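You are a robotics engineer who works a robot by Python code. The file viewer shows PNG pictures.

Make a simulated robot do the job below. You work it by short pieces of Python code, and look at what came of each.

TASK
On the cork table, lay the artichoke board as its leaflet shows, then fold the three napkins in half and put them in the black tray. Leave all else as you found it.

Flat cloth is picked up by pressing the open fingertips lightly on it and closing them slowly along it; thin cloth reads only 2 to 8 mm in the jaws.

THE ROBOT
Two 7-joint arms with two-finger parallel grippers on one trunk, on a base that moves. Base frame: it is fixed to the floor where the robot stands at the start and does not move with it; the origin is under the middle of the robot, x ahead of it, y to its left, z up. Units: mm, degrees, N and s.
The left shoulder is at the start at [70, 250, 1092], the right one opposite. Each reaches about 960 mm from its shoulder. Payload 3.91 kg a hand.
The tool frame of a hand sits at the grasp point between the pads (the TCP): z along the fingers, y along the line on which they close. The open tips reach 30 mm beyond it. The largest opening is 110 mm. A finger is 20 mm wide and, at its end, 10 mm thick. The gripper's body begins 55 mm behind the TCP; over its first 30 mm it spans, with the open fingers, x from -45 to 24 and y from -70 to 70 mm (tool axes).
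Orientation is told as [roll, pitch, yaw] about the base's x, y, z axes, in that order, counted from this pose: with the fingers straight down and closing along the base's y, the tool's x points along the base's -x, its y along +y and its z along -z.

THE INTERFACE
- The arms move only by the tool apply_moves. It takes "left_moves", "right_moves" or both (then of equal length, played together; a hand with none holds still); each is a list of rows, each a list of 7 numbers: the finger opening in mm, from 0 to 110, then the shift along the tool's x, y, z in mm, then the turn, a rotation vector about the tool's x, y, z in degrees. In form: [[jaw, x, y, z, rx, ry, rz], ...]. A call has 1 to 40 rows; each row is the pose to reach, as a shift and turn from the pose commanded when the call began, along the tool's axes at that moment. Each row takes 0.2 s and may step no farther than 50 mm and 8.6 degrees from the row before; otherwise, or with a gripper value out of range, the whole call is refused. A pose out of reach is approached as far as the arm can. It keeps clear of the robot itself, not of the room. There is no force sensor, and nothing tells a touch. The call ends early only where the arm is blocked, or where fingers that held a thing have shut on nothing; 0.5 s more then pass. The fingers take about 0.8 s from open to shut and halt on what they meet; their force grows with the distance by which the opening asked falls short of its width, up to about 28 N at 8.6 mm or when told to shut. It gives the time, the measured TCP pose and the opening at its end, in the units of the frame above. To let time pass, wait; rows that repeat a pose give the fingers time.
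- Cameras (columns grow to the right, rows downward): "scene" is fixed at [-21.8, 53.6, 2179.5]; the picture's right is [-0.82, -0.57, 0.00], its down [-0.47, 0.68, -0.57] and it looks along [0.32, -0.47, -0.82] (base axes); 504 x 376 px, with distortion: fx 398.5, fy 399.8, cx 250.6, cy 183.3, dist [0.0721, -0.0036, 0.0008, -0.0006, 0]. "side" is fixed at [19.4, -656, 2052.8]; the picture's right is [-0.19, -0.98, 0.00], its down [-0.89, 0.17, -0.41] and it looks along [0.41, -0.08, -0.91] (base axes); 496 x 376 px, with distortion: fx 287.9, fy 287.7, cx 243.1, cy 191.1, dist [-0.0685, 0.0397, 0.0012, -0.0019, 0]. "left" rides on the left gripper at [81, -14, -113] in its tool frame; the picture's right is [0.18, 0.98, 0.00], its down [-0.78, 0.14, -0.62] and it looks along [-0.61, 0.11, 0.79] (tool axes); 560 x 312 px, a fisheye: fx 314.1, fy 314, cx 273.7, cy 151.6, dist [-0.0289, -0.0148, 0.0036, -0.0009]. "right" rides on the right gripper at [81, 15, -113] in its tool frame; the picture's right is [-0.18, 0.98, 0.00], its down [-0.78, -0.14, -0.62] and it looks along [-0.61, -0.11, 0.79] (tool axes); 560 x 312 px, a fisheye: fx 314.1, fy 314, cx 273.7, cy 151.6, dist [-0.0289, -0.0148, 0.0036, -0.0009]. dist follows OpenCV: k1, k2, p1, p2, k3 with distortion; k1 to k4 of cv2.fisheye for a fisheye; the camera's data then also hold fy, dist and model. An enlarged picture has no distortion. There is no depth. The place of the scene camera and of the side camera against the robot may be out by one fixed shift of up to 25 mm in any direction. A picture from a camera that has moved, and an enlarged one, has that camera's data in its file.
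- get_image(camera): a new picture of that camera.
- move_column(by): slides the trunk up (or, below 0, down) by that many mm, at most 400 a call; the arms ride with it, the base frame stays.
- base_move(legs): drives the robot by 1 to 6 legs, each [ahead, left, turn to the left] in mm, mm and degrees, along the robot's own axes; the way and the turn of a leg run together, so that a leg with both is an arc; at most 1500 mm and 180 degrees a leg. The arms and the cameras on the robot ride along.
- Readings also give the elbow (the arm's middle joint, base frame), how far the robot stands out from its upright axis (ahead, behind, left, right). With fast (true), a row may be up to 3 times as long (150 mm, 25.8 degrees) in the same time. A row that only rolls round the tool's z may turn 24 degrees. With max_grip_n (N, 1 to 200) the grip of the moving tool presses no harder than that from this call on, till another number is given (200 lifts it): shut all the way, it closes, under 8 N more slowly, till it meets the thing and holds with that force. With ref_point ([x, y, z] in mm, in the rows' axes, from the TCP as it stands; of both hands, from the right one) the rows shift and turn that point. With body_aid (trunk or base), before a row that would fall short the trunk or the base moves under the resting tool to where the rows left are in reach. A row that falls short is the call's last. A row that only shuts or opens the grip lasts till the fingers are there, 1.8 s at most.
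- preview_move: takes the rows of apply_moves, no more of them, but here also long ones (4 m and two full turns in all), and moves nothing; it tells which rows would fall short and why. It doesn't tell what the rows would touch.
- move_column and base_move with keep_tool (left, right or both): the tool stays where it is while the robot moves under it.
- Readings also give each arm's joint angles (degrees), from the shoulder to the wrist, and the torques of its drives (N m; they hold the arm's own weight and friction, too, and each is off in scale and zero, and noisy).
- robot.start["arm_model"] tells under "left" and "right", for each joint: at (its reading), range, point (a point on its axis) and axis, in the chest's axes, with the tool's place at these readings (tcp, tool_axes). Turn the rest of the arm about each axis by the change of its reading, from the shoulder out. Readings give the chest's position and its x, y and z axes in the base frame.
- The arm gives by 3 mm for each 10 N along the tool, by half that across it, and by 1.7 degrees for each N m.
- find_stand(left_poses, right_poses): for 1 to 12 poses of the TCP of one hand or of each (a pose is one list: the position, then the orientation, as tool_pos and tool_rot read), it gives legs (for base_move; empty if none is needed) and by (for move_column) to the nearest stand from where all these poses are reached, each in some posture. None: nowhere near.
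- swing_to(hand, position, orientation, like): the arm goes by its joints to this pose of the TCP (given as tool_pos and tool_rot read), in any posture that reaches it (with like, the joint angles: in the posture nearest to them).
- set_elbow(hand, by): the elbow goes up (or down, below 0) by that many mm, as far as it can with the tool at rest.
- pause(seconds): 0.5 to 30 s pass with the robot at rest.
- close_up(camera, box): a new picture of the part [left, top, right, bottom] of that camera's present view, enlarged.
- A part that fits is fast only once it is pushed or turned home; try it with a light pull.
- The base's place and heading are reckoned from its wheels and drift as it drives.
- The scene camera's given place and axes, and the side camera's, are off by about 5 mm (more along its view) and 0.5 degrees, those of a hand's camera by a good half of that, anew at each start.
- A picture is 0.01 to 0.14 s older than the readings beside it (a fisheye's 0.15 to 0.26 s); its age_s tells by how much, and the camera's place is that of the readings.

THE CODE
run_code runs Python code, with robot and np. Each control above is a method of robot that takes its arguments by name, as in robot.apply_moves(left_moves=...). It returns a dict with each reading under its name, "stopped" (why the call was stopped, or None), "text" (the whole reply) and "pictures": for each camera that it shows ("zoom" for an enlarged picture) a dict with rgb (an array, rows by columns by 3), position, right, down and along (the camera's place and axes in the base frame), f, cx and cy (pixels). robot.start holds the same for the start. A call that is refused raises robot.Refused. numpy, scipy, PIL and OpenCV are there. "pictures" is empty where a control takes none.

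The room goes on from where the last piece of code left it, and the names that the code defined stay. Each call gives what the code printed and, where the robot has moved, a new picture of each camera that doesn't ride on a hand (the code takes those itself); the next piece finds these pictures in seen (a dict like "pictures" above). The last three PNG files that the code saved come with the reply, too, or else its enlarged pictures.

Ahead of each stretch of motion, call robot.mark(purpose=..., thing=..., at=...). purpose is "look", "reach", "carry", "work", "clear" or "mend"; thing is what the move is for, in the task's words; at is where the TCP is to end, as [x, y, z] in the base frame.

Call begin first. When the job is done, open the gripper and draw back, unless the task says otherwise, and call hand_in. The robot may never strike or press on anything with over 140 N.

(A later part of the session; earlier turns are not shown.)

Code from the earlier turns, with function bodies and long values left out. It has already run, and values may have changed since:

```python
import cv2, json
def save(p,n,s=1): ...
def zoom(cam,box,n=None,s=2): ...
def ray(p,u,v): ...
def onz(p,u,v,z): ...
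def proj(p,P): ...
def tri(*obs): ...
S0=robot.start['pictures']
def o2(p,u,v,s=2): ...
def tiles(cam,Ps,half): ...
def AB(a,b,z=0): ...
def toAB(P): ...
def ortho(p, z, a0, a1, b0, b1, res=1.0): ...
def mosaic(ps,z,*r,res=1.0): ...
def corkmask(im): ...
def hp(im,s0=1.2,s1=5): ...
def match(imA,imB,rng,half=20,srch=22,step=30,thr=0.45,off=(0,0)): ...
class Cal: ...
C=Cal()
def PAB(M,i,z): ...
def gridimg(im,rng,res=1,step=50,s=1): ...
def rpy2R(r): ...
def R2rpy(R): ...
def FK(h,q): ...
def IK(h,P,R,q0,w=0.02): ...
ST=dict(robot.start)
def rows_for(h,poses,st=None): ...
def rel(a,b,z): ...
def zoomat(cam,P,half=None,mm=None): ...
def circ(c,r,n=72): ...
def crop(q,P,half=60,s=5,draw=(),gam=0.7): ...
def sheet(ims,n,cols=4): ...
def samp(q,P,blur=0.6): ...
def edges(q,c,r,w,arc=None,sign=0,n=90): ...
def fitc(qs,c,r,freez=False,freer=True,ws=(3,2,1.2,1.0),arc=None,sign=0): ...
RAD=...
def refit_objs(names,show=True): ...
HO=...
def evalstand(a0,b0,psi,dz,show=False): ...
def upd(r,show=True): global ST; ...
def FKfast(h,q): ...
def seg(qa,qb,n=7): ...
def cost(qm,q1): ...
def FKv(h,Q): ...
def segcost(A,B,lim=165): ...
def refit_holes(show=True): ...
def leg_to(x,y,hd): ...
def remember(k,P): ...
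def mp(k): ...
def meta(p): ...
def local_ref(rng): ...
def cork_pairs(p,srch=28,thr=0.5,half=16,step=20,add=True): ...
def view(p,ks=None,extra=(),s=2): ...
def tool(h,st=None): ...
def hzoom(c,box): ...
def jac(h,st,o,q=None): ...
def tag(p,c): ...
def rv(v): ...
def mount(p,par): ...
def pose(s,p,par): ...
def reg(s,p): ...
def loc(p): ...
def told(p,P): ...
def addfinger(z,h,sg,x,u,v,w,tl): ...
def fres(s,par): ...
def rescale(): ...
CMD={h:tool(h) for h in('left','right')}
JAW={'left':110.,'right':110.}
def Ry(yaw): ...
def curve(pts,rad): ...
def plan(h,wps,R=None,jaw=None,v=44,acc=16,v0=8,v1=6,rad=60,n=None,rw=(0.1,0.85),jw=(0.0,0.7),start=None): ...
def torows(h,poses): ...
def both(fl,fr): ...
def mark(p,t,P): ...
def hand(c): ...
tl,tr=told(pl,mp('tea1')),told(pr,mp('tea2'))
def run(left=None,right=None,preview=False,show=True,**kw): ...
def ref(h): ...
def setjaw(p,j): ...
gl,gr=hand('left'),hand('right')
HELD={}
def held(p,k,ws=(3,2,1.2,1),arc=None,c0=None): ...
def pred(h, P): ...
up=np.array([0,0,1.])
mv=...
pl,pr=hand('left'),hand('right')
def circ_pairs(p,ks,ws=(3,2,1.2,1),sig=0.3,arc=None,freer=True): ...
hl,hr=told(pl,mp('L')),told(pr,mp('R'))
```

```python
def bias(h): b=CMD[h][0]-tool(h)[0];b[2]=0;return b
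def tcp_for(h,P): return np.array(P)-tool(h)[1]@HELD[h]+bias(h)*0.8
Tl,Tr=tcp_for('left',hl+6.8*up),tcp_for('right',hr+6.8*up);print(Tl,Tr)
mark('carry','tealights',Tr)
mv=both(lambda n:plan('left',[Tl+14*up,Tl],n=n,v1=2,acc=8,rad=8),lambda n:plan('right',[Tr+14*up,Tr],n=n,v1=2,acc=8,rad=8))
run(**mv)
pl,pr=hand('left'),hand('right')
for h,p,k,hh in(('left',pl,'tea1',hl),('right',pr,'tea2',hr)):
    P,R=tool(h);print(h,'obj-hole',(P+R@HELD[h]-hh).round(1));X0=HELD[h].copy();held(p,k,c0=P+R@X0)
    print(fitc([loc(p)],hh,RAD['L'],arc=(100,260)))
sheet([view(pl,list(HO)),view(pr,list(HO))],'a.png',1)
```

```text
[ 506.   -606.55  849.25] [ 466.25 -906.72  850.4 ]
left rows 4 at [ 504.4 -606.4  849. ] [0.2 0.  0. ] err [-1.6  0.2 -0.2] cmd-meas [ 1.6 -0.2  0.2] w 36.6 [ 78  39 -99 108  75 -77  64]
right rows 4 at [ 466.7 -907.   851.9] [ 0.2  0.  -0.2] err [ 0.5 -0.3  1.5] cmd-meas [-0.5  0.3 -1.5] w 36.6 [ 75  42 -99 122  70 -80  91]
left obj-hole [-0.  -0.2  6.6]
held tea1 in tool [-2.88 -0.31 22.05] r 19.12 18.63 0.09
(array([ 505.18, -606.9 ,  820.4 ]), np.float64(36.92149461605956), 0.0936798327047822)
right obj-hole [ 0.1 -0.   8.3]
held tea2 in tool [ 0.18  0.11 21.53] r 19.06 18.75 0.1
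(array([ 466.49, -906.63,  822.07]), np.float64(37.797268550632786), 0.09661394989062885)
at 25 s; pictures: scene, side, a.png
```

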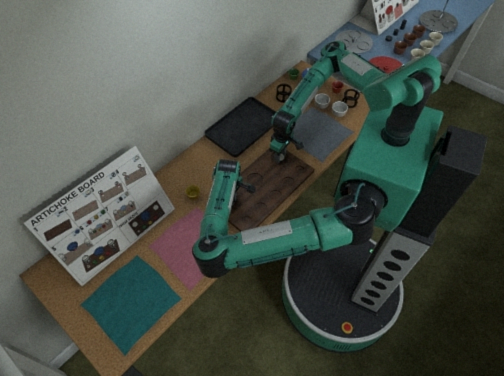

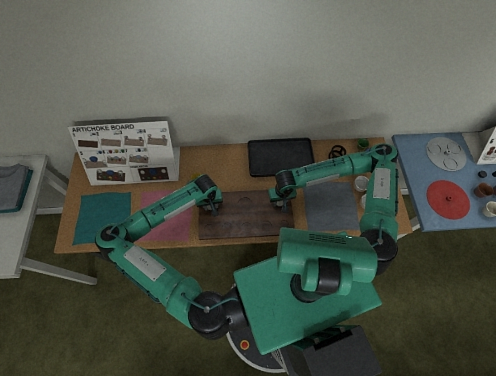

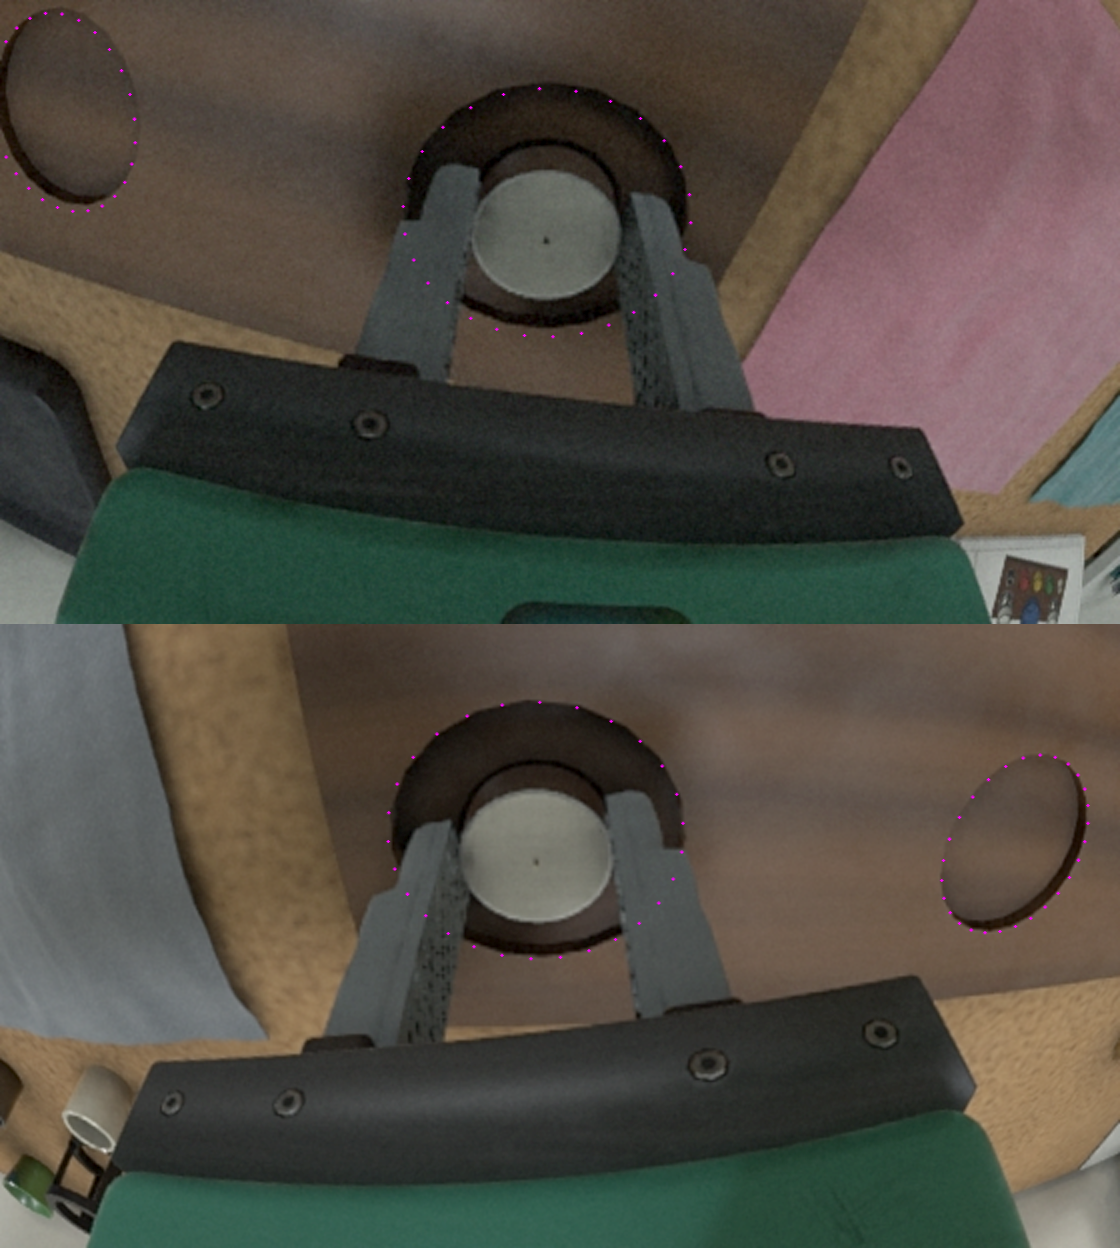

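```python
ims=[]
for h,p,hh in(('left',pl,hl),('right',pr,hr)):
    p2=hand(h);P,R=tool(h);u,v=proj(p2,P+R@[0,0,30])[0]
    z=hzoom(h,[u-80,v-70,u+80,v+70]);q=loc(z)
    im=cv2.resize((255*(z['rgb']/255.)**0.45).astype('uint8'),None,fx=1.6,fy=1.6,interpolation=cv2.INTER_CUBIC)
    ims.append(im)
    print(h,ST['t'],P,[np.round(x,2) for x in fitc([q],hh,RAD['L'],ws=(4,3,2,1))],[np.round(x,2) for x in fitc([loc(p2)],told(p,mp('M')),RAD['M'],ws=(4,3,2,1))],told(p,mp('M')),RAD['M'],ST[h+'_joint torques'])
sheet(ims,'a.png',2)
```

```text
left 24.6 [ 504.4 -606.4  849. ] [array([ 505.47, -606.55,  820.4 ]), np.float64(37.13), np.float64(0.09)] [array([ 486.28, -756.55,  819.97]), np.float64(32.76), np.float64(0.01)] [ 488.47 -759.23  819.97] 33.5588741558586 [22.72, 1.72, 8.85, 0.82, 0.01, 0.05, -0.03]
right 24.6 [ 466.7 -907.   851.9] [array([ 466.89, -906.39,  822.07]), np.float64(38.01), np.float64(0.09)] [array([ 487.6 , -755.56,  823.91]), np.float64(33.14), np.float64(0.0)] [ 488.46 -754.56  823.91] 33.5588741558586 [16.55, 2.76, 5.68, 1.81, 0.04, 0.41, -0.13]
at 25 s; pictures: a.png
```

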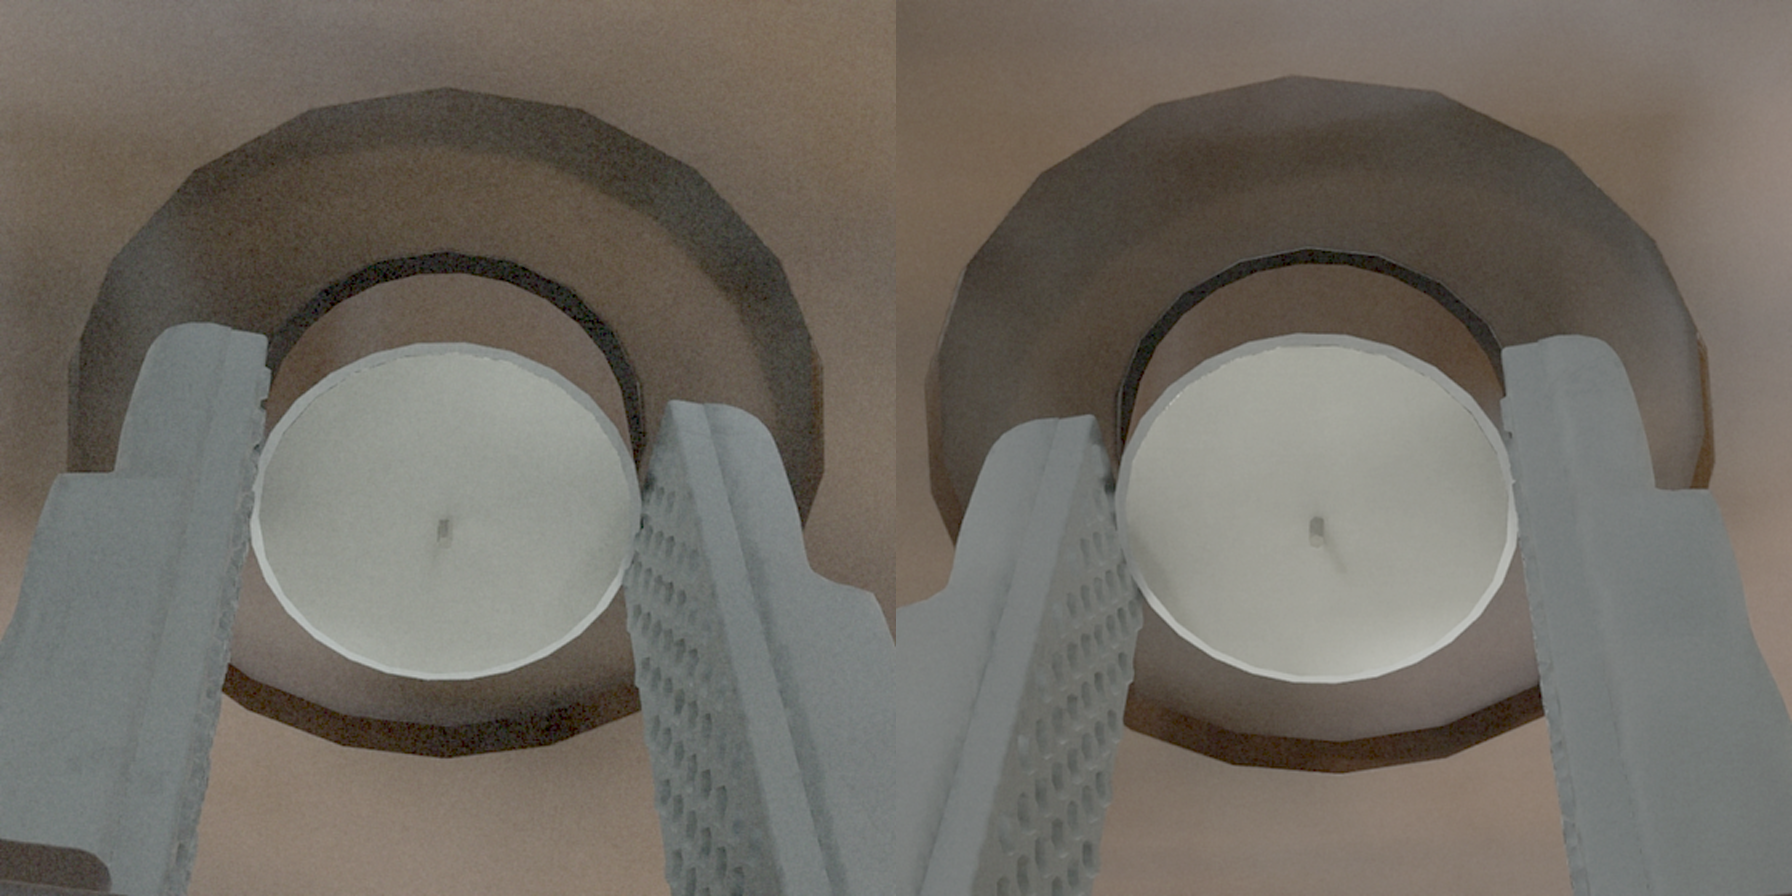

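```python
def here(h,j=None,d=(0,0,0)): return (float(JAW[h] if j is None else j),CMD[h][0]+np.array(d),CMD[h][1])
mark('clear','tealights',CMD['right'][0]+60*up)
L_=[here('left',0,(0,0,-2)),here('left',46,(0,0,-2))];R_=[here('right',0,(0,0,0.5)),here('right',46,(0,0,0.5))]
run(left=L_,right=R_)
print(ST['left_gripper_width'],ST['right_gripper_width'])
sB=pred('right',mp('standB'));print(sB)
mark('reach','stand',sB+16*up)
park=AB(620,-270,960)
mv=dict(left=plan('left',[CMD['left'][0]+90*up,park],Ry(0),46),right=plan('right',[CMD['right'][0]+95*up,sB+90*up,sB+66*up],Ry(-42),92,jw=(0.25,0.8),rw=(0.15,0.9)))
if run(**mv,preview=True): run(**mv)
pr=hand('right')
sheet([view(pr)],'a.png',1)
def check(ks,n='b.png',half=60):
    ims=[]
    for c in('side','scene'):
        for k in ks:
            z=zoomat(c,mp(k));ims.append(crop(C.fix(z),mp(k)+10*up,half,3,[circ(mp(k),RAD[k],24)]))
    sheet(ims,n,len(ks))
check(['L','R'])
```

```text
left rows 2 at [ 504.7 -607.3  846.6] [0.1 0.  0. ] err [-1.3 -0.7 -0.6] cmd-meas [1.3 0.7 0.6] w 45.8 [ 78  38 -99 108  75 -77  64]
right rows 2 at [ 466.8 -907.4  851.5] [ 0.2  0.  -0.2] err [ 0.6 -0.7  0.6] cmd-meas [-0.6  0.7 -0.6] w 45.8 [ 75  42 -99 122  70 -80  91]
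45.8 45.8
[  380.03 -1397.4    857.46]
preview 16 every row is in reach
left rows 16 at [ 579.5 -347.6  959.3] [0.3 0.2 0.1] err [-1.2 -1.  -0.7] cmd-meas [1.2 1.  0.7] w 45.8 [ 88  56 -94  88  89 -85  24]
right rows 16 at [  380.  -1398.2   922.9] [ -0.1   0.  -42.1] err [-0.  -0.8 -0.6] cmd-meas [0.  0.8 0.6] w 91.7 [ 81 115 -98 119  86 -74  55]
at 30 s; pictures: scene, side, a.png, b.png
```

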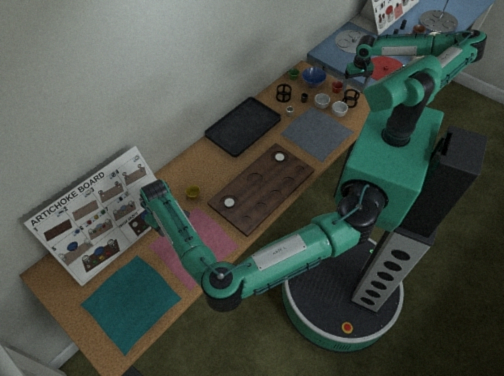

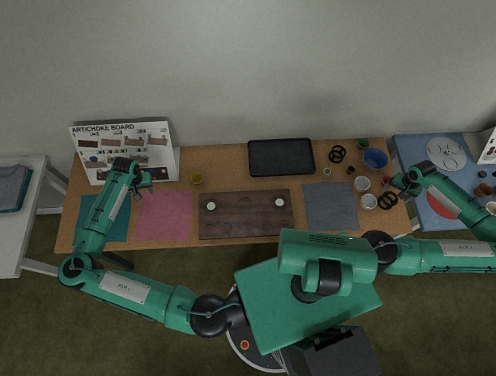

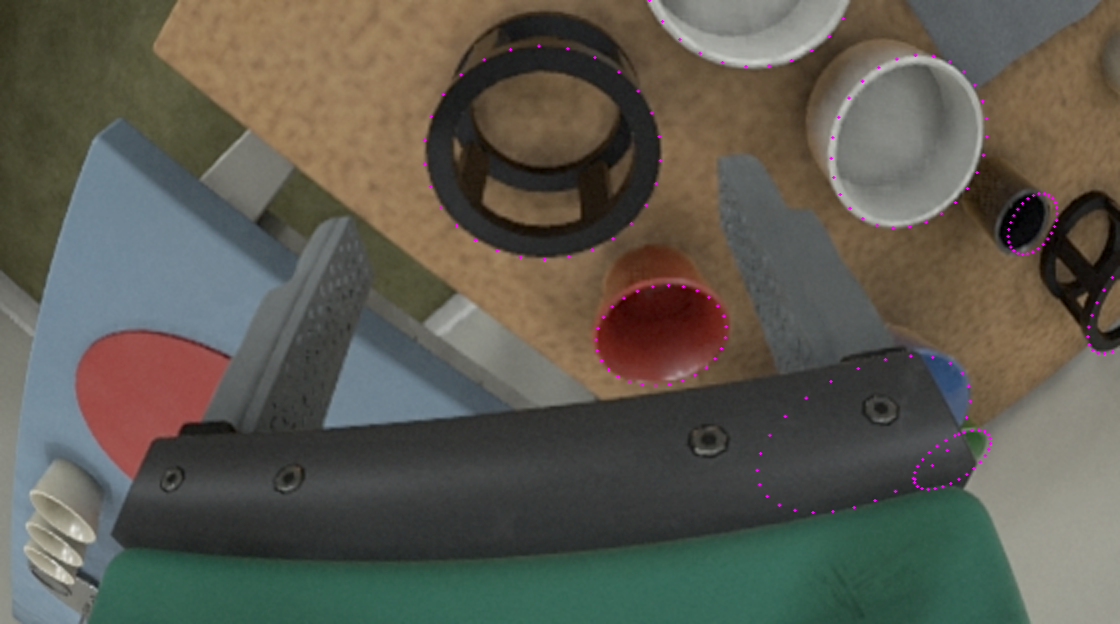

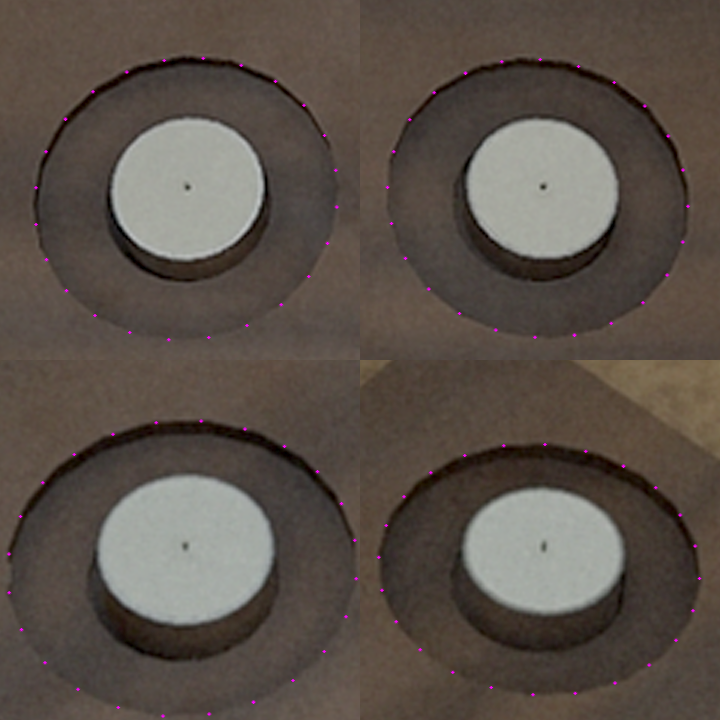

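```python
def seat(k,hole,h0,r,show=True,cams=('side','scene'),**kw):
    P=mp(hole)+h0*up;qs=[C.fix(zoomat(c,P)) for c in cams]
    c,r_,e=fitc(qs,P,r,freez=len(cams)>1,**kw);print(k,'in',hole,'offset',(c-mp(hole)).round(1),'r',round(r_,1),round(e,2))
    return [crop(q,c-15*up,70 if r<45 else 95,3 if r<45 else 2,[circ(c,r_,24),circ(mp(hole),RAD[hole],24)]) for q in qs]
seat('tea','L',7,18.7);seat('tea','R',7,18.7)
pr=hand('right');cork_pairs(pr,srch=10);circ_pairs(pr,['standB','dish1'])
C.solve(False);rescale()
sB=told(pr,mp('standB'));print(sB,C.zt,fitc([loc(pr)],sB,RAD['standB']))
Tg=sB+16*up+bias('right')*0.8
mark('reach','stand',Tg)
run(right=setjaw(plan('right',[Tg],jaw=88,v1=3),0),max_grip_n=20)
g=hand('right');held(g,'standB');sheet([view(g,['standB'])],'a.png')
```

```text
tea in L offset [-0.4 -1.   6. ] r 19.0 0.0
tea in R offset [-0.5 -0.3  6.5] r 18.9 0.01
pic30 right cork 23 off(ab) [1.8 0.9]
   standB d [-0.   0.5  0. ] r 35.9 36.2 0.0 True
   dish1 d [-1.2 -1.1  0. ] r 35.4 35.8 0.08 True
[  380.56 -1398.09   855.36] 802.7435064144506 (array([  380.66, -1397.88,   855.36]), np.float64(36.315367035514264), 0.004294734861706367)
right rows 4 at [  380.4 -1398.1   871.1] [  0.2   0.2 -42.1] err [-0.2 -0.7 -0.3] cmd-meas [0.2 0.7 0.3] w 72.5 [  80  112 -105  116   82  -66   56]
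held standB in tool [-0.75 -0.34 14.12] r 36.58 36.27 0.01
at 32 s; pictures: scene, side, a.png
```

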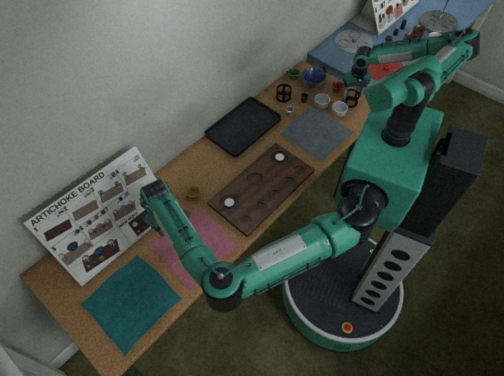

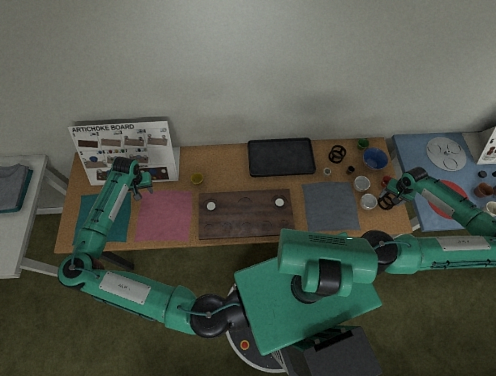

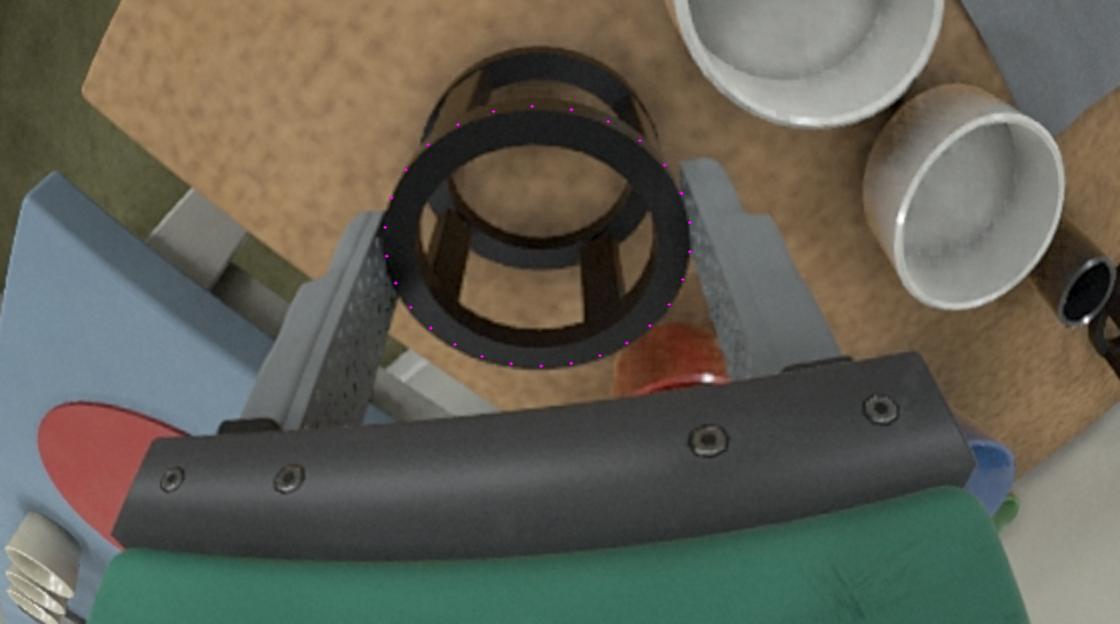

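```python
cork_pairs(g,srch=10);C.solve(False);rescale();held(g,'standB')
HS_=mp('standB')[2]-C.zt;print('stand height',HS_)
hl=pred('right',mp('L'));Th=hl+(HS_+HELD['right'][2]+24)*up
mark('carry','stand',hl+(HS_+HELD['right'][2]-6.3)*up)
mv=plan('right',[CMD['right'][0]+85*up,Th+22*up,Th],Ry(15),rad=[45,40],rw=(0.15,0.85))
if run(right=mv,preview=True): run(right=mv)
pr=hand('right');sheet([view(pr,list(HO))],'a.png')
```

```text
pic31 right cork 17 off(ab) [-1.1 -0.9]
held standB in tool [-0.75 -0.34 14.12] r 36.54 36.27 0.01
stand height 53.796295905926854
preview 23 every row is in reach
right rows 23 at [ 507.7 -601.9  916. ] [-0.1  0.  14.8] err [ 1.  -0.5  1.1] cmd-meas [-1.   0.5 -1.1] w 72.5 [ 82  -2 -94  82  82 -86  78]
at 38 s; pictures: scene, side, a.png
```

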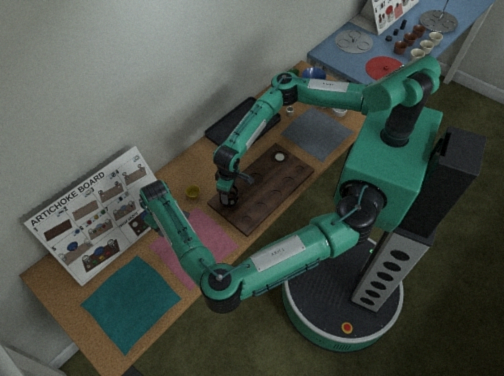

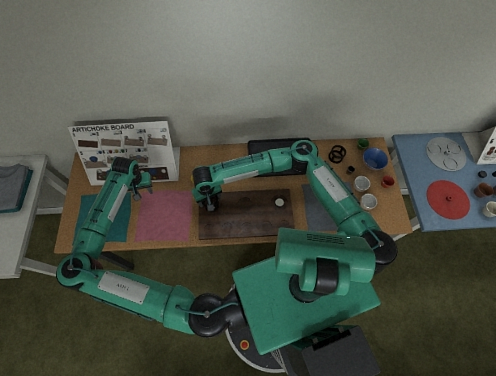

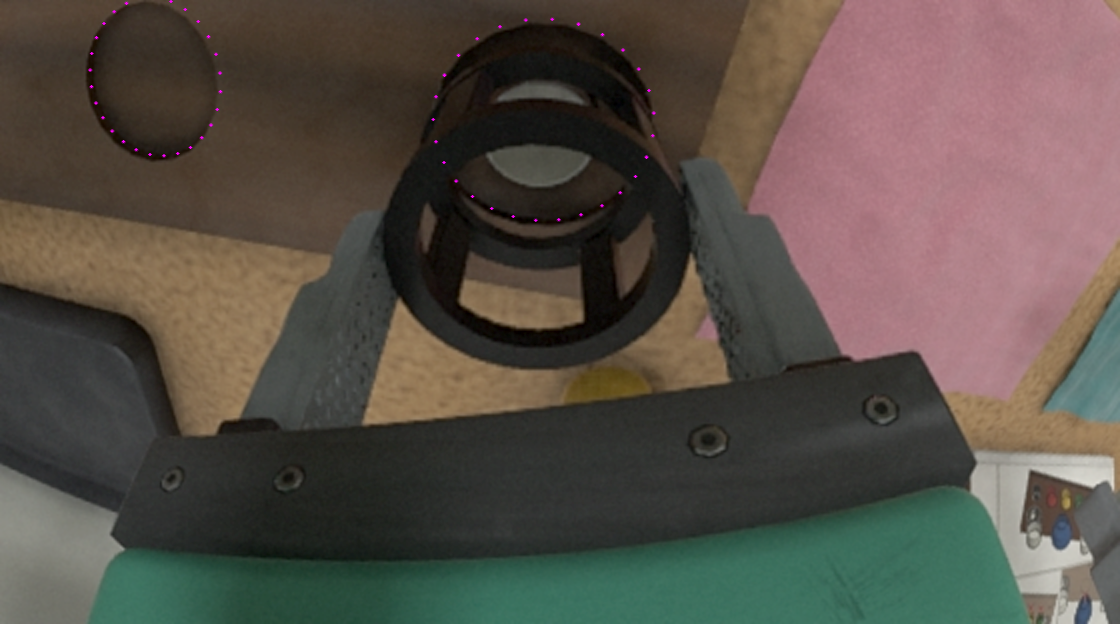

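```python
pr=hand('right');cork_pairs(pr,srch=10,half=14,step=14);circ_pairs(pr,['L'],arc=(120,270));circ_pairs(pr,['M'])
C.solve(False);rescale();print([round(float(np.median(abs(x))),2) for x in C.res(C.par,True)][-4:])
hl=told(pr,mp('L'));P,R=tool('right');held(pr,'standB',c0=P+R@HELD['right'])
top=P+R@HELD['right'];print('hole',hl,'top-hole',top-hl)
def tomap(p,X):
    a=C.fix(meta(p));b=loc(meta(p));Aa=np.stack([a['right'],a['down'],a['along']],1);Ab=np.stack([b['right'],b['down'],b['along']],1)
    return a['position']+Aa@Ab.T@(np.array(X)-b['position'])
tm=tomap(pr,top)
ims=[]
for c in('side','scene'):
    q=C.fix(zoomat(c,tm-30*up));ims.append(crop(q,tm-35*up,90,4,[circ(tm,RAD['standB'],24),circ(tm-HS_*up,RAD['standB'],24),circ(mp('L'),RAD['L'],24)],0.55))
sheet(ims,'a.png')
```

```text
pic33 right cork 42 off(ab) [-3.2  2.1]
   L d [ 1.5 -0.2  0. ] r 37.8 38.1 0.09 True
   M d [ 1.7 -2.4  0. ] r 34.0 33.6 0.02 True
[0.13, 0.62, 0.75, 0.4]
held standB in tool [-0.72 -0.12 14.12] r 36.6 36.27 0.04
hole [ 507.55 -601.68  824.82] top-hole [ 0.89 -0.18 77.05]
at 38 s; pictures: a.png
```

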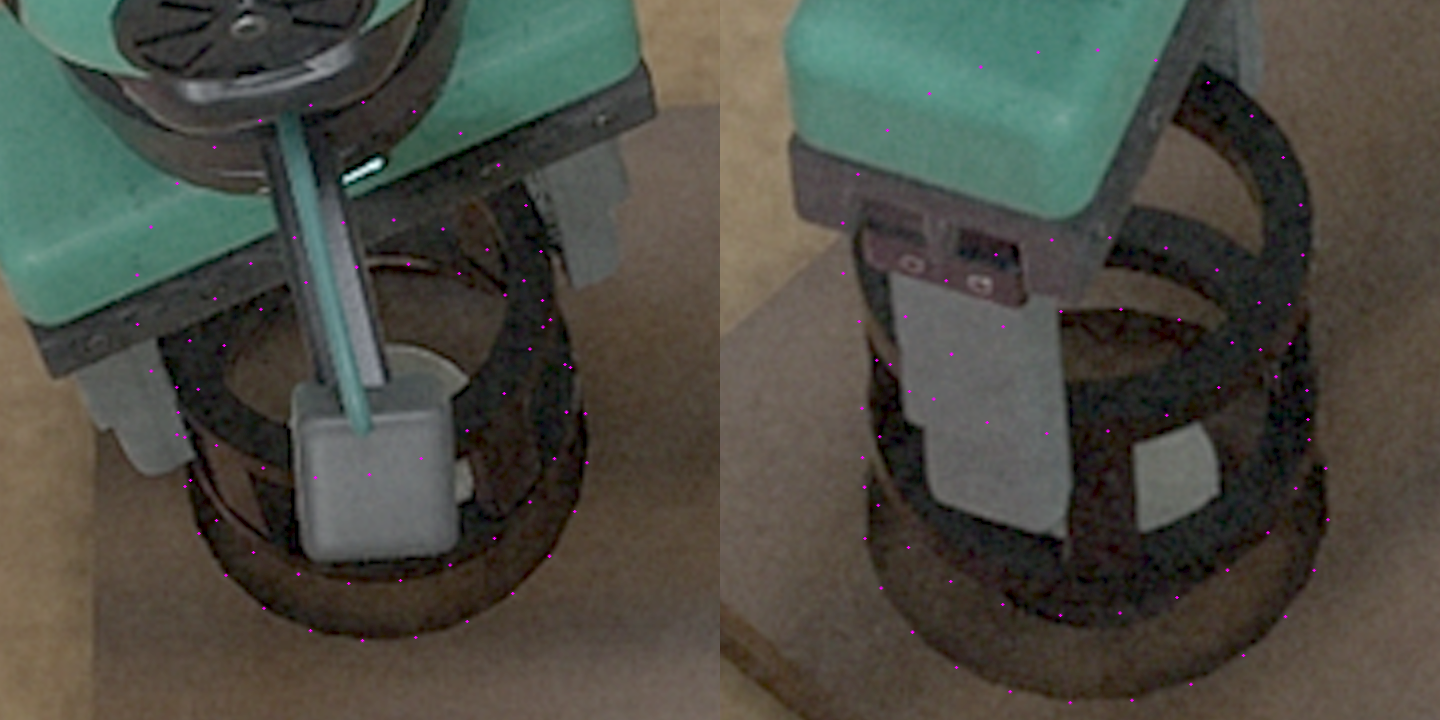

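```python
qd=C.fix(zoomat('side',tm-30*up));qs_=C.fix(zoomat('scene',tm-30*up))
def facing(q,P):
    d=np.array(q['position'])-P;return np.degrees(np.arctan2(d[1],d[0]))
ad,as_=facing(qd,tm),facing(qs_,tm)
cb,rb,e=fitc([qd,qs_],tm-HS_*up,RAD['standB'],freez=True,freer=False,arc=[(ad-75,ad+75),(as_-70,as_+70)],ws=(2.5,1.5,1),sign=1)
ch,rh,e2=fitc([qd,qs_],mp('L'),RAD['L'],freez=False,freer=False,arc=[(ad-75,ad+75),(as_-75,as_+75)],ws=(2,1.5,1))
print(cb-(tm-HS_*up),e,'hole',ch-mp('L'),e2,'bottom-hole',cb-ch)
sheet([crop(q,tm-35*up,90,4,[circ(cb,rb,36),circ(cb+HS_*up,rb,36)],0.55) for q in(qd,qs_)],'a.png')
```

```text
[-1.27 -0.82  2.82] 0.1766490094923654 hole [ 0.25 -0.19  0.  ] 0.09861891866216865 bottom-hole [-0.54 -0.53 26.07]
at 38 s; pictures: a.png
```

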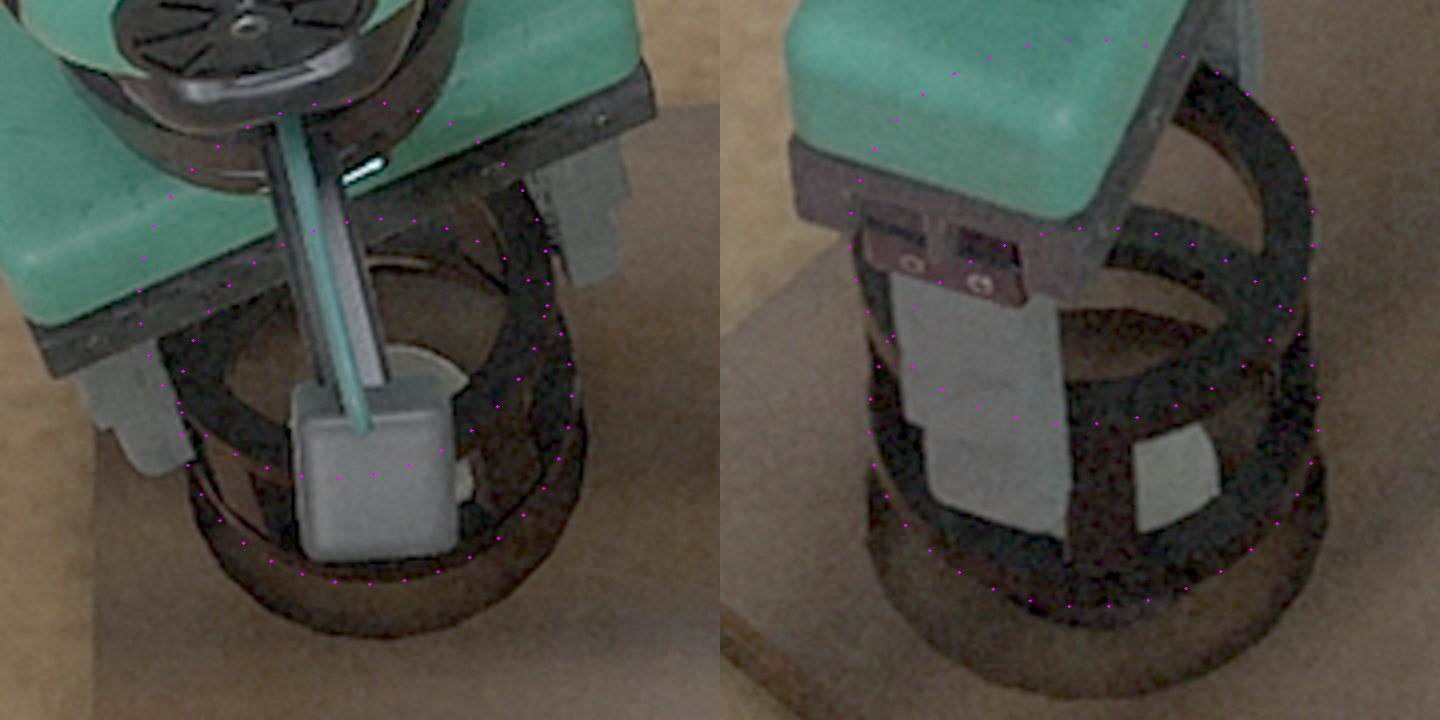

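```python
Tg=CMD['right'][0]+np.array([-0.2,0.3,0]);Tg[2]=tool('right')[0][2]-30.3
mark('carry','stand',Tg)
run(right=plan('right',[Tg],v1=2,acc=6))
pr=hand('right');P,R=tool('right');held(pr,'standB',c0=P+R@HELD['right'])
cork_pairs(pr,srch=10,half=14,step=14);circ_pairs(pr,['M']);C.solve(False)
print('top-hole',P+R@HELD['right']-told(pr,mp('L')))
def looks(P,n='a.png',extra=(),half=90,draw=()):
    sheet([crop(C.fix(zoomat(c,P)),P,half,3,draw,0.5) for c in('side','scene')]+list(extra),n,3)
def hz(h,X=(0,0,40),w=100,s=1):
    p=hand(h);P,R=tool(h);u,v=proj(p,P+R@np.array(X))[0]
    z=hzoom(h,[max(0,u-w),max(0,v-w*0.9),min(560,u+w),min(312,v+w*0.9)]);return z
def bright(z,g=0.5): return (255*(z['rgb']/255.)**g).astype('uint8')
looks(mp('L')+20*up,extra=[bright(hz('right'))])
```

```text
right rows 4 at [ 507.3 -601.7  886.7] [-0.1  0.  14.8] err [ 0.8 -0.6  1. ] cmd-meas [-0.8  0.6 -1. ] w 72.5 [ 80  -2 -95  81  80 -84  78]
held standB in tool [-0.87  0.12 14.12] r 36.68 36.27 0.02
pic34 right cork 32 off(ab) [-0. -2.]
   M d [0.4 1.6 0. ] r 33.6 33.6 0.06 True
top-hole [ 0.7  -1.44 49.13]
at 39 s; pictures: scene, side, a.png
```

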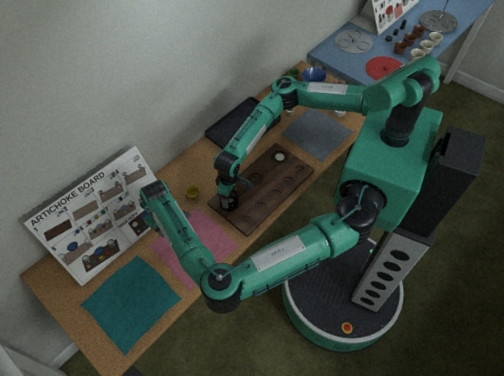

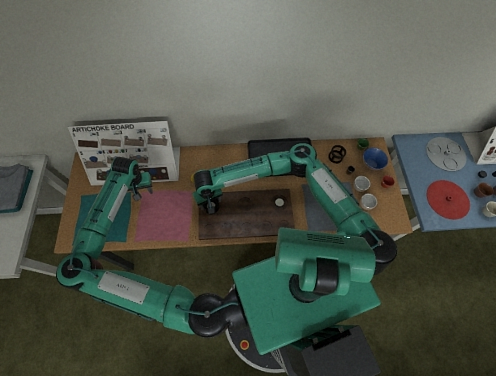

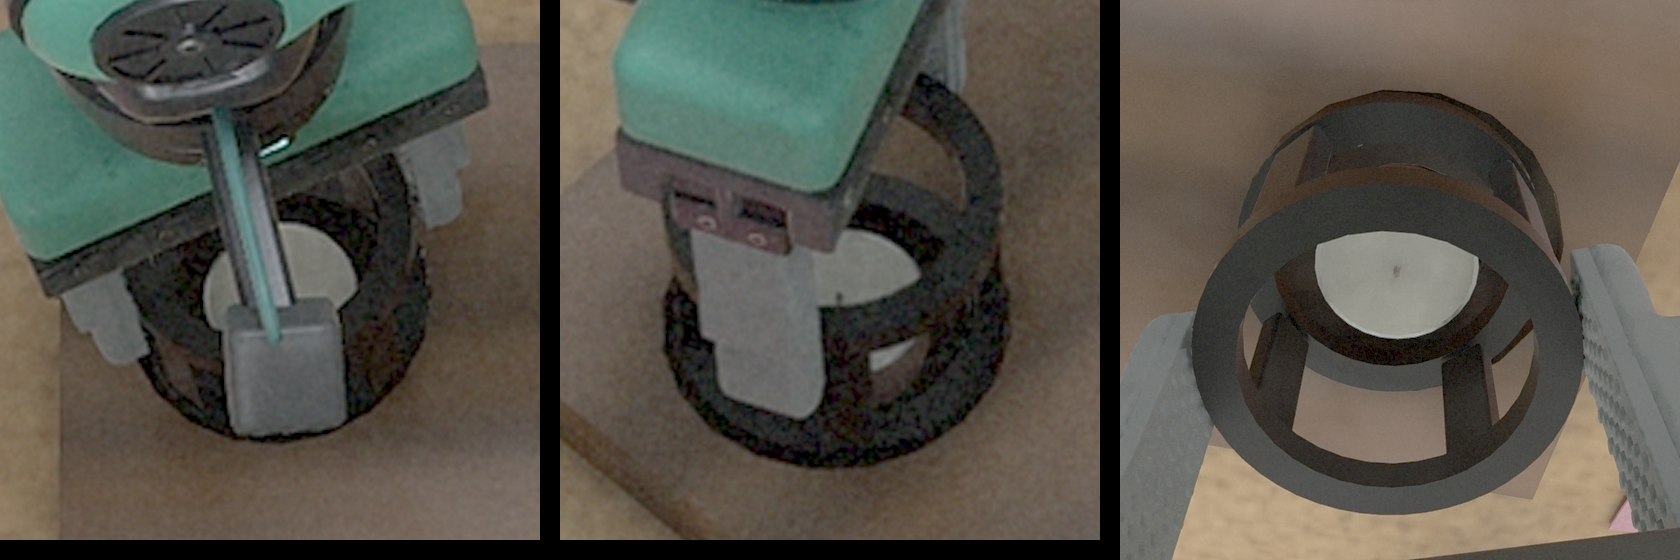

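```python
mark('clear','stand',CMD['right'][0]+50*up)
run(right=[here('right',0,(0,0.6,-1.2)),here('right',88,(0,0.6,-1.2))])
CMD_R=CMD['right'][1];sA=pred('right',mp('standA'))
mark('reach','stand',sA+16*up)
mv=plan('right',[CMD['right'][0]+65*up,sA+105*up,sA+60*up],Ry(-8),90,rad=[40,30],rw=(0.15,0.85))
if run(right=mv,preview=True): run(right=mv)
pr=hand('right');cork_pairs(pr,srch=10);circ_pairs(pr,['standA'])
C.solve(False);rescale()
sA=told(pr,mp('standA'));print(sA,C.zt,fitc([loc(pr)],sA,RAD['standA']))
sheet([view(pr)],'a.png');sheet(seat('stand','L',47.5,RAD['standB']),'b.png')
```

```text
right rows 2 at [ 507.3 -600.7  885. ] [-0.1  0.1 14.8] err [ 0.8 -0.2  0.5] cmd-meas [-0.8  0.2 -0.5] w 88.5 [ 79  -3 -95  80  80 -84  78]
preview 19 every row is in reach
right rows 19 at [  660.2 -1247.5   917.1] [ 0.2 -0.1 -7.9] err [ 0.4 -0.2  0.1] cmd-meas [-0.4  0.2 -0.1] w 88.5 [ 82  70 -92  90  87 -80  37]
pic37 right cork 16 off(ab) [-1.  -0.9]
   standA d [1.1 1.6 0. ] r 36.5 36.3 0.01 True
[  660.66 -1246.25   857.41] 802.3753994572319 (array([  660.75, -1245.58,   857.41]), np.float64(36.47693041440596), 0.006821497420854004)
stand in L offset [ 0.  -1.2 48.7] r 36.3 0.01
at 44 s; pictures: scene, side, a.png, b.png
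```

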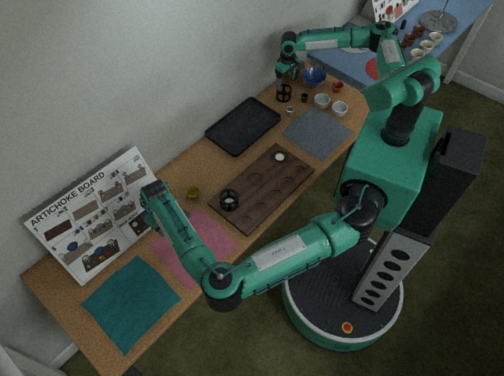

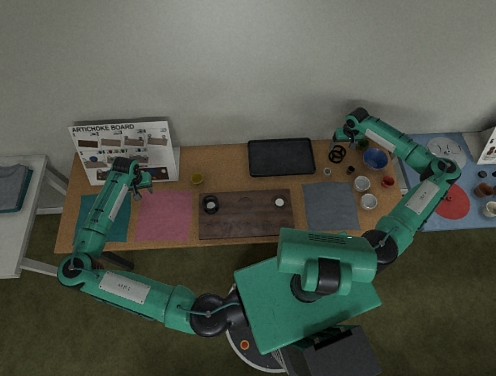

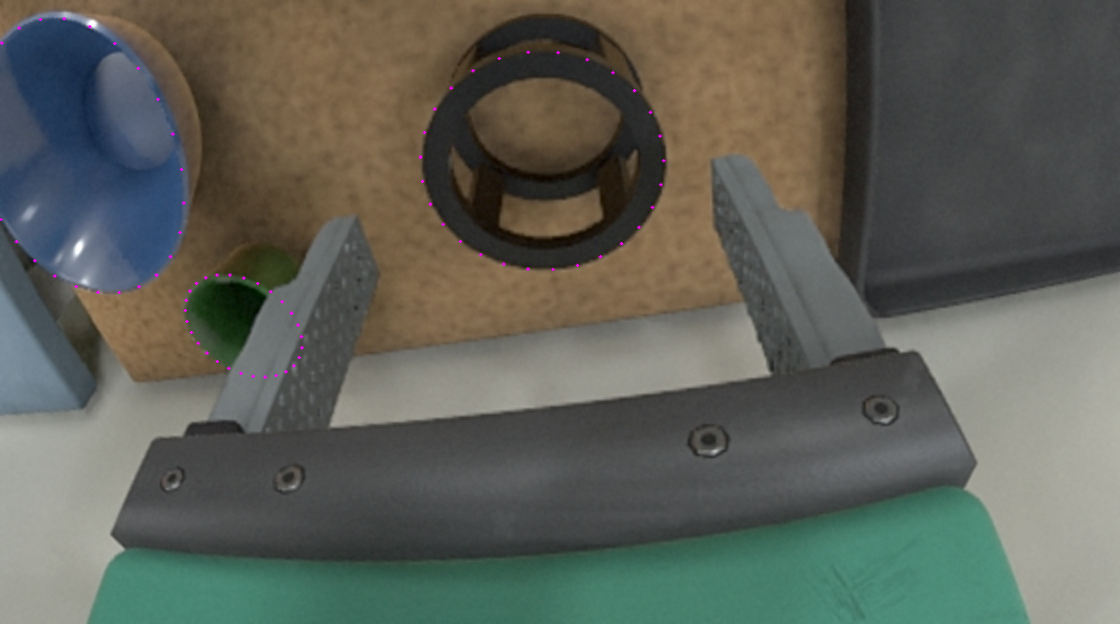

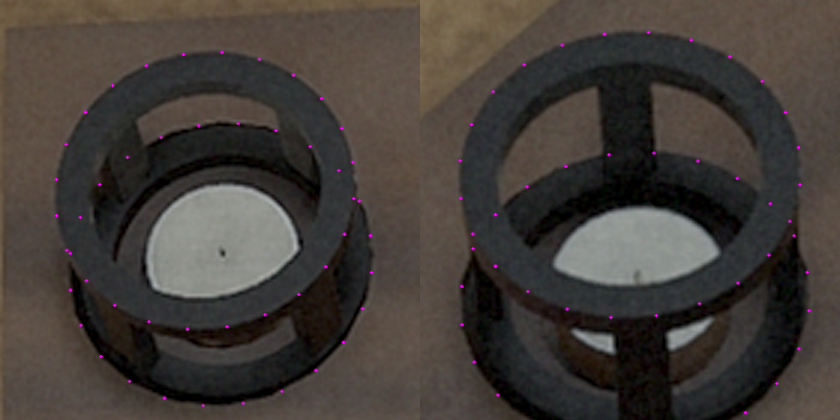

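```python
Tg=sA+np.array([0,0.5,16])+bias('right')*0.8
mark('reach','stand',Tg)
run(right=setjaw(plan('right',[Tg],jaw=88,v1=3),0),max_grip_n=20)
g=hand('right');cork_pairs(g,srch=10);C.solve(False);held(g,'standA')
assert 68<ST['right_gripper_width']<76
hr=pred('right',mp('R'));Th=hr+(54.5+HELD['right'][2]+12)*up
mark('carry','stand',Th-18*up)
mv=plan('right',[CMD['right'][0]+85*up,Th+48*up,Th],Ry(-8),rad=[35,28])
if run(right=mv,preview=True): run(right=mv)
pr=hand('right');cork_pairs(pr,srch=10,half=14,step=14);circ_pairs(pr,['R'],arc=(100,240));circ_pairs(pr,['M'])
C.solve(False);rescale();print([round(float(np.median(abs(x))),2) for x in C.res(C.par,True)][-4:])
hr=told(pr,mp('R'));P,R=tool('right');held(pr,'standA',c0=P+R@HELD['right'])
top=P+R@HELD['right'];print('hole',hr,'top-hole',top-hr)
tm=tomap(pr,top)
sheet([view(pr,list(HO))],'a.png');looks(tm-30*up,'b.png',[bright(hz('right'))],draw=[circ(tm,RAD['standA'],24),circ(tm-54.5*up,RAD['standA'],24)])
```

```text
right rows 4 at [  660.4 -1245.6   874.1] [ 0.1  0.  -8. ] err [ 0.1 -0.   0.7] cmd-meas [-0.1  0.  -0.7] w 71.7 [ 77  68 -92  88  86 -76  37]
pic38 right cork 6 off(ab) [-1.4 -0. ]
held standA in tool [-1.18 -0.2  16.56] r 36.8 36.35 0.05
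preview 14 every row is in reach
right rows 14 at [ 467.8 -907.6  906.6] [ 0.   0.2 -8. ] err [ 0.7 -0.8  0.2] cmd-meas [-0.7  0.8 -0.2] w 71.7 [ 80  43 -95 125  77 -85 100]
pic39 right cork 102 off(ab) [-0.1  0.3]
   R d [-0.1 -0.6  0. ] r 37.9 38.0 0.09 True
   M d [-0.  -0.1  0. ] r 33.7 33.6 0.01 True
[0.13, 0.13, 0.33, 0.41]
held standA in tool [-0.79  0.16 16.56] r 36.83 36.36 0.07
hole [ 466.65 -907.47  823.59] top-hole [ 1.9  -0.07 66.45]
at 51 s; pictures: scene, side, a.png, b.png
```

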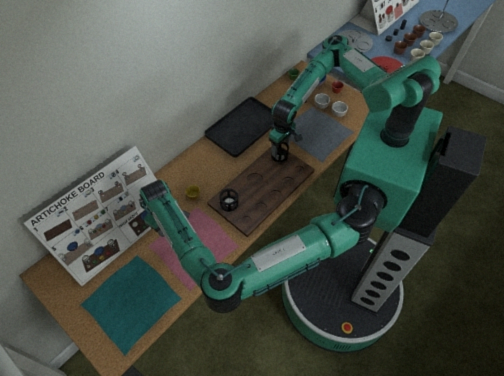

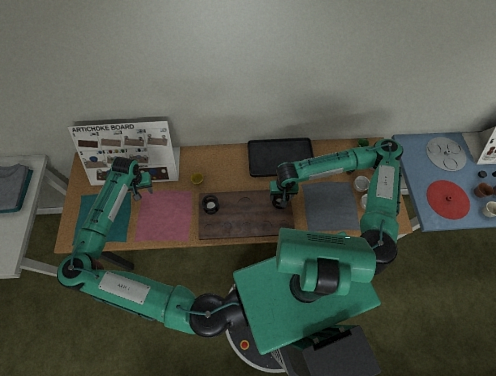

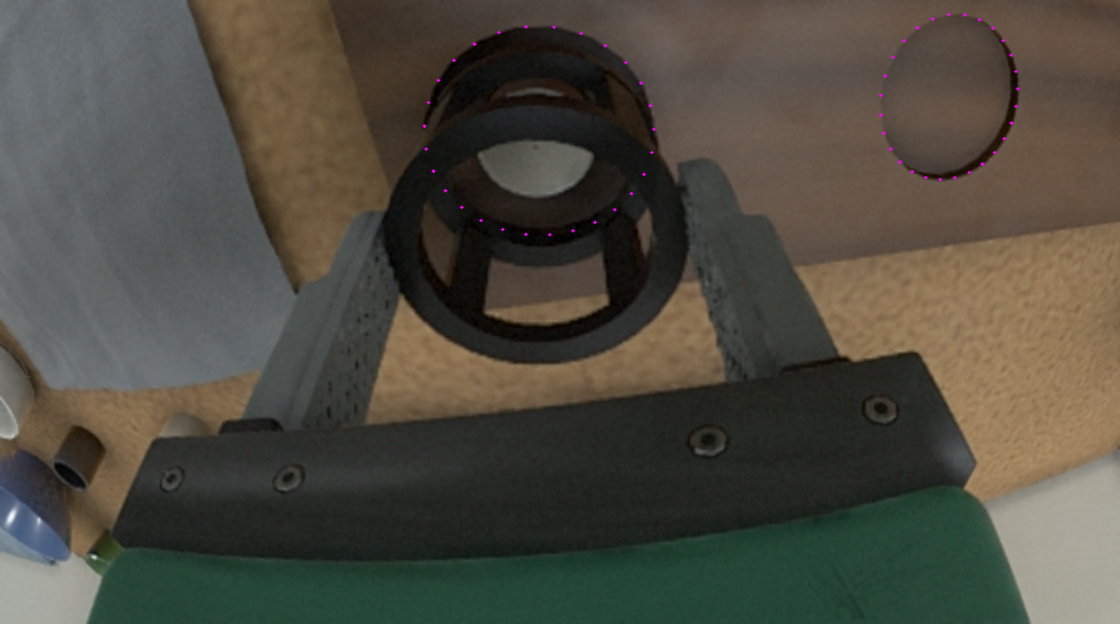

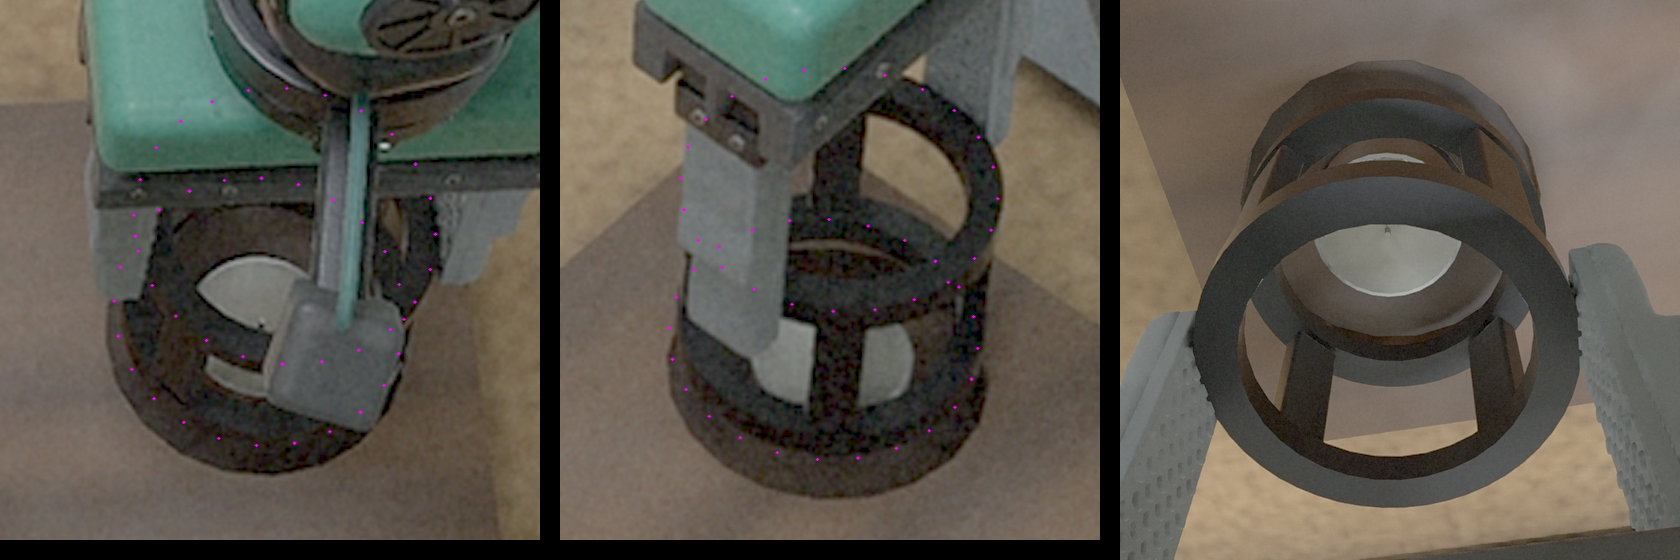

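```python
Tg=CMD['right'][0]+np.array([-1.1,0.5,0]);Tg[2]=tool('right')[0][2]-18.8
mark('carry','stand',Tg)
run(right=plan('right',[Tg+10*up,Tg],v1=2,acc=6,rad=5))
pr=hand('right');P,R=tool('right');held(pr,'standA',c0=P+R@HELD['right'])
cork_pairs(pr,srch=10,half=14,step=14);circ_pairs(pr,['M']);C.solve(False)
print('top-hole',P+R@HELD['right']-told(pr,mp('R')))
looks(mp('R')+20*up,extra=[bright(hz('right'))])
```

```text
right rows 3 at [ 466.5 -906.2  888.5] [ 0.   0.2 -8. ] err [0.5 0.1 0.7] cmd-meas [-0.5 -0.1 -0.7] w 71.7 [ 78  42 -96 124  74 -84 100]
held standA in tool [-0.89 -0.   16.56] r 36.79 36.36 0.07
pic42 right cork 86 off(ab) [2.7 1.1]
   M d [-1.   0.1  0. ] r 33.3 33.6 0.01 True
top-hole [ 0.65 -0.29 50.27]
at 52 s; pictures: scene, side, a.png
```

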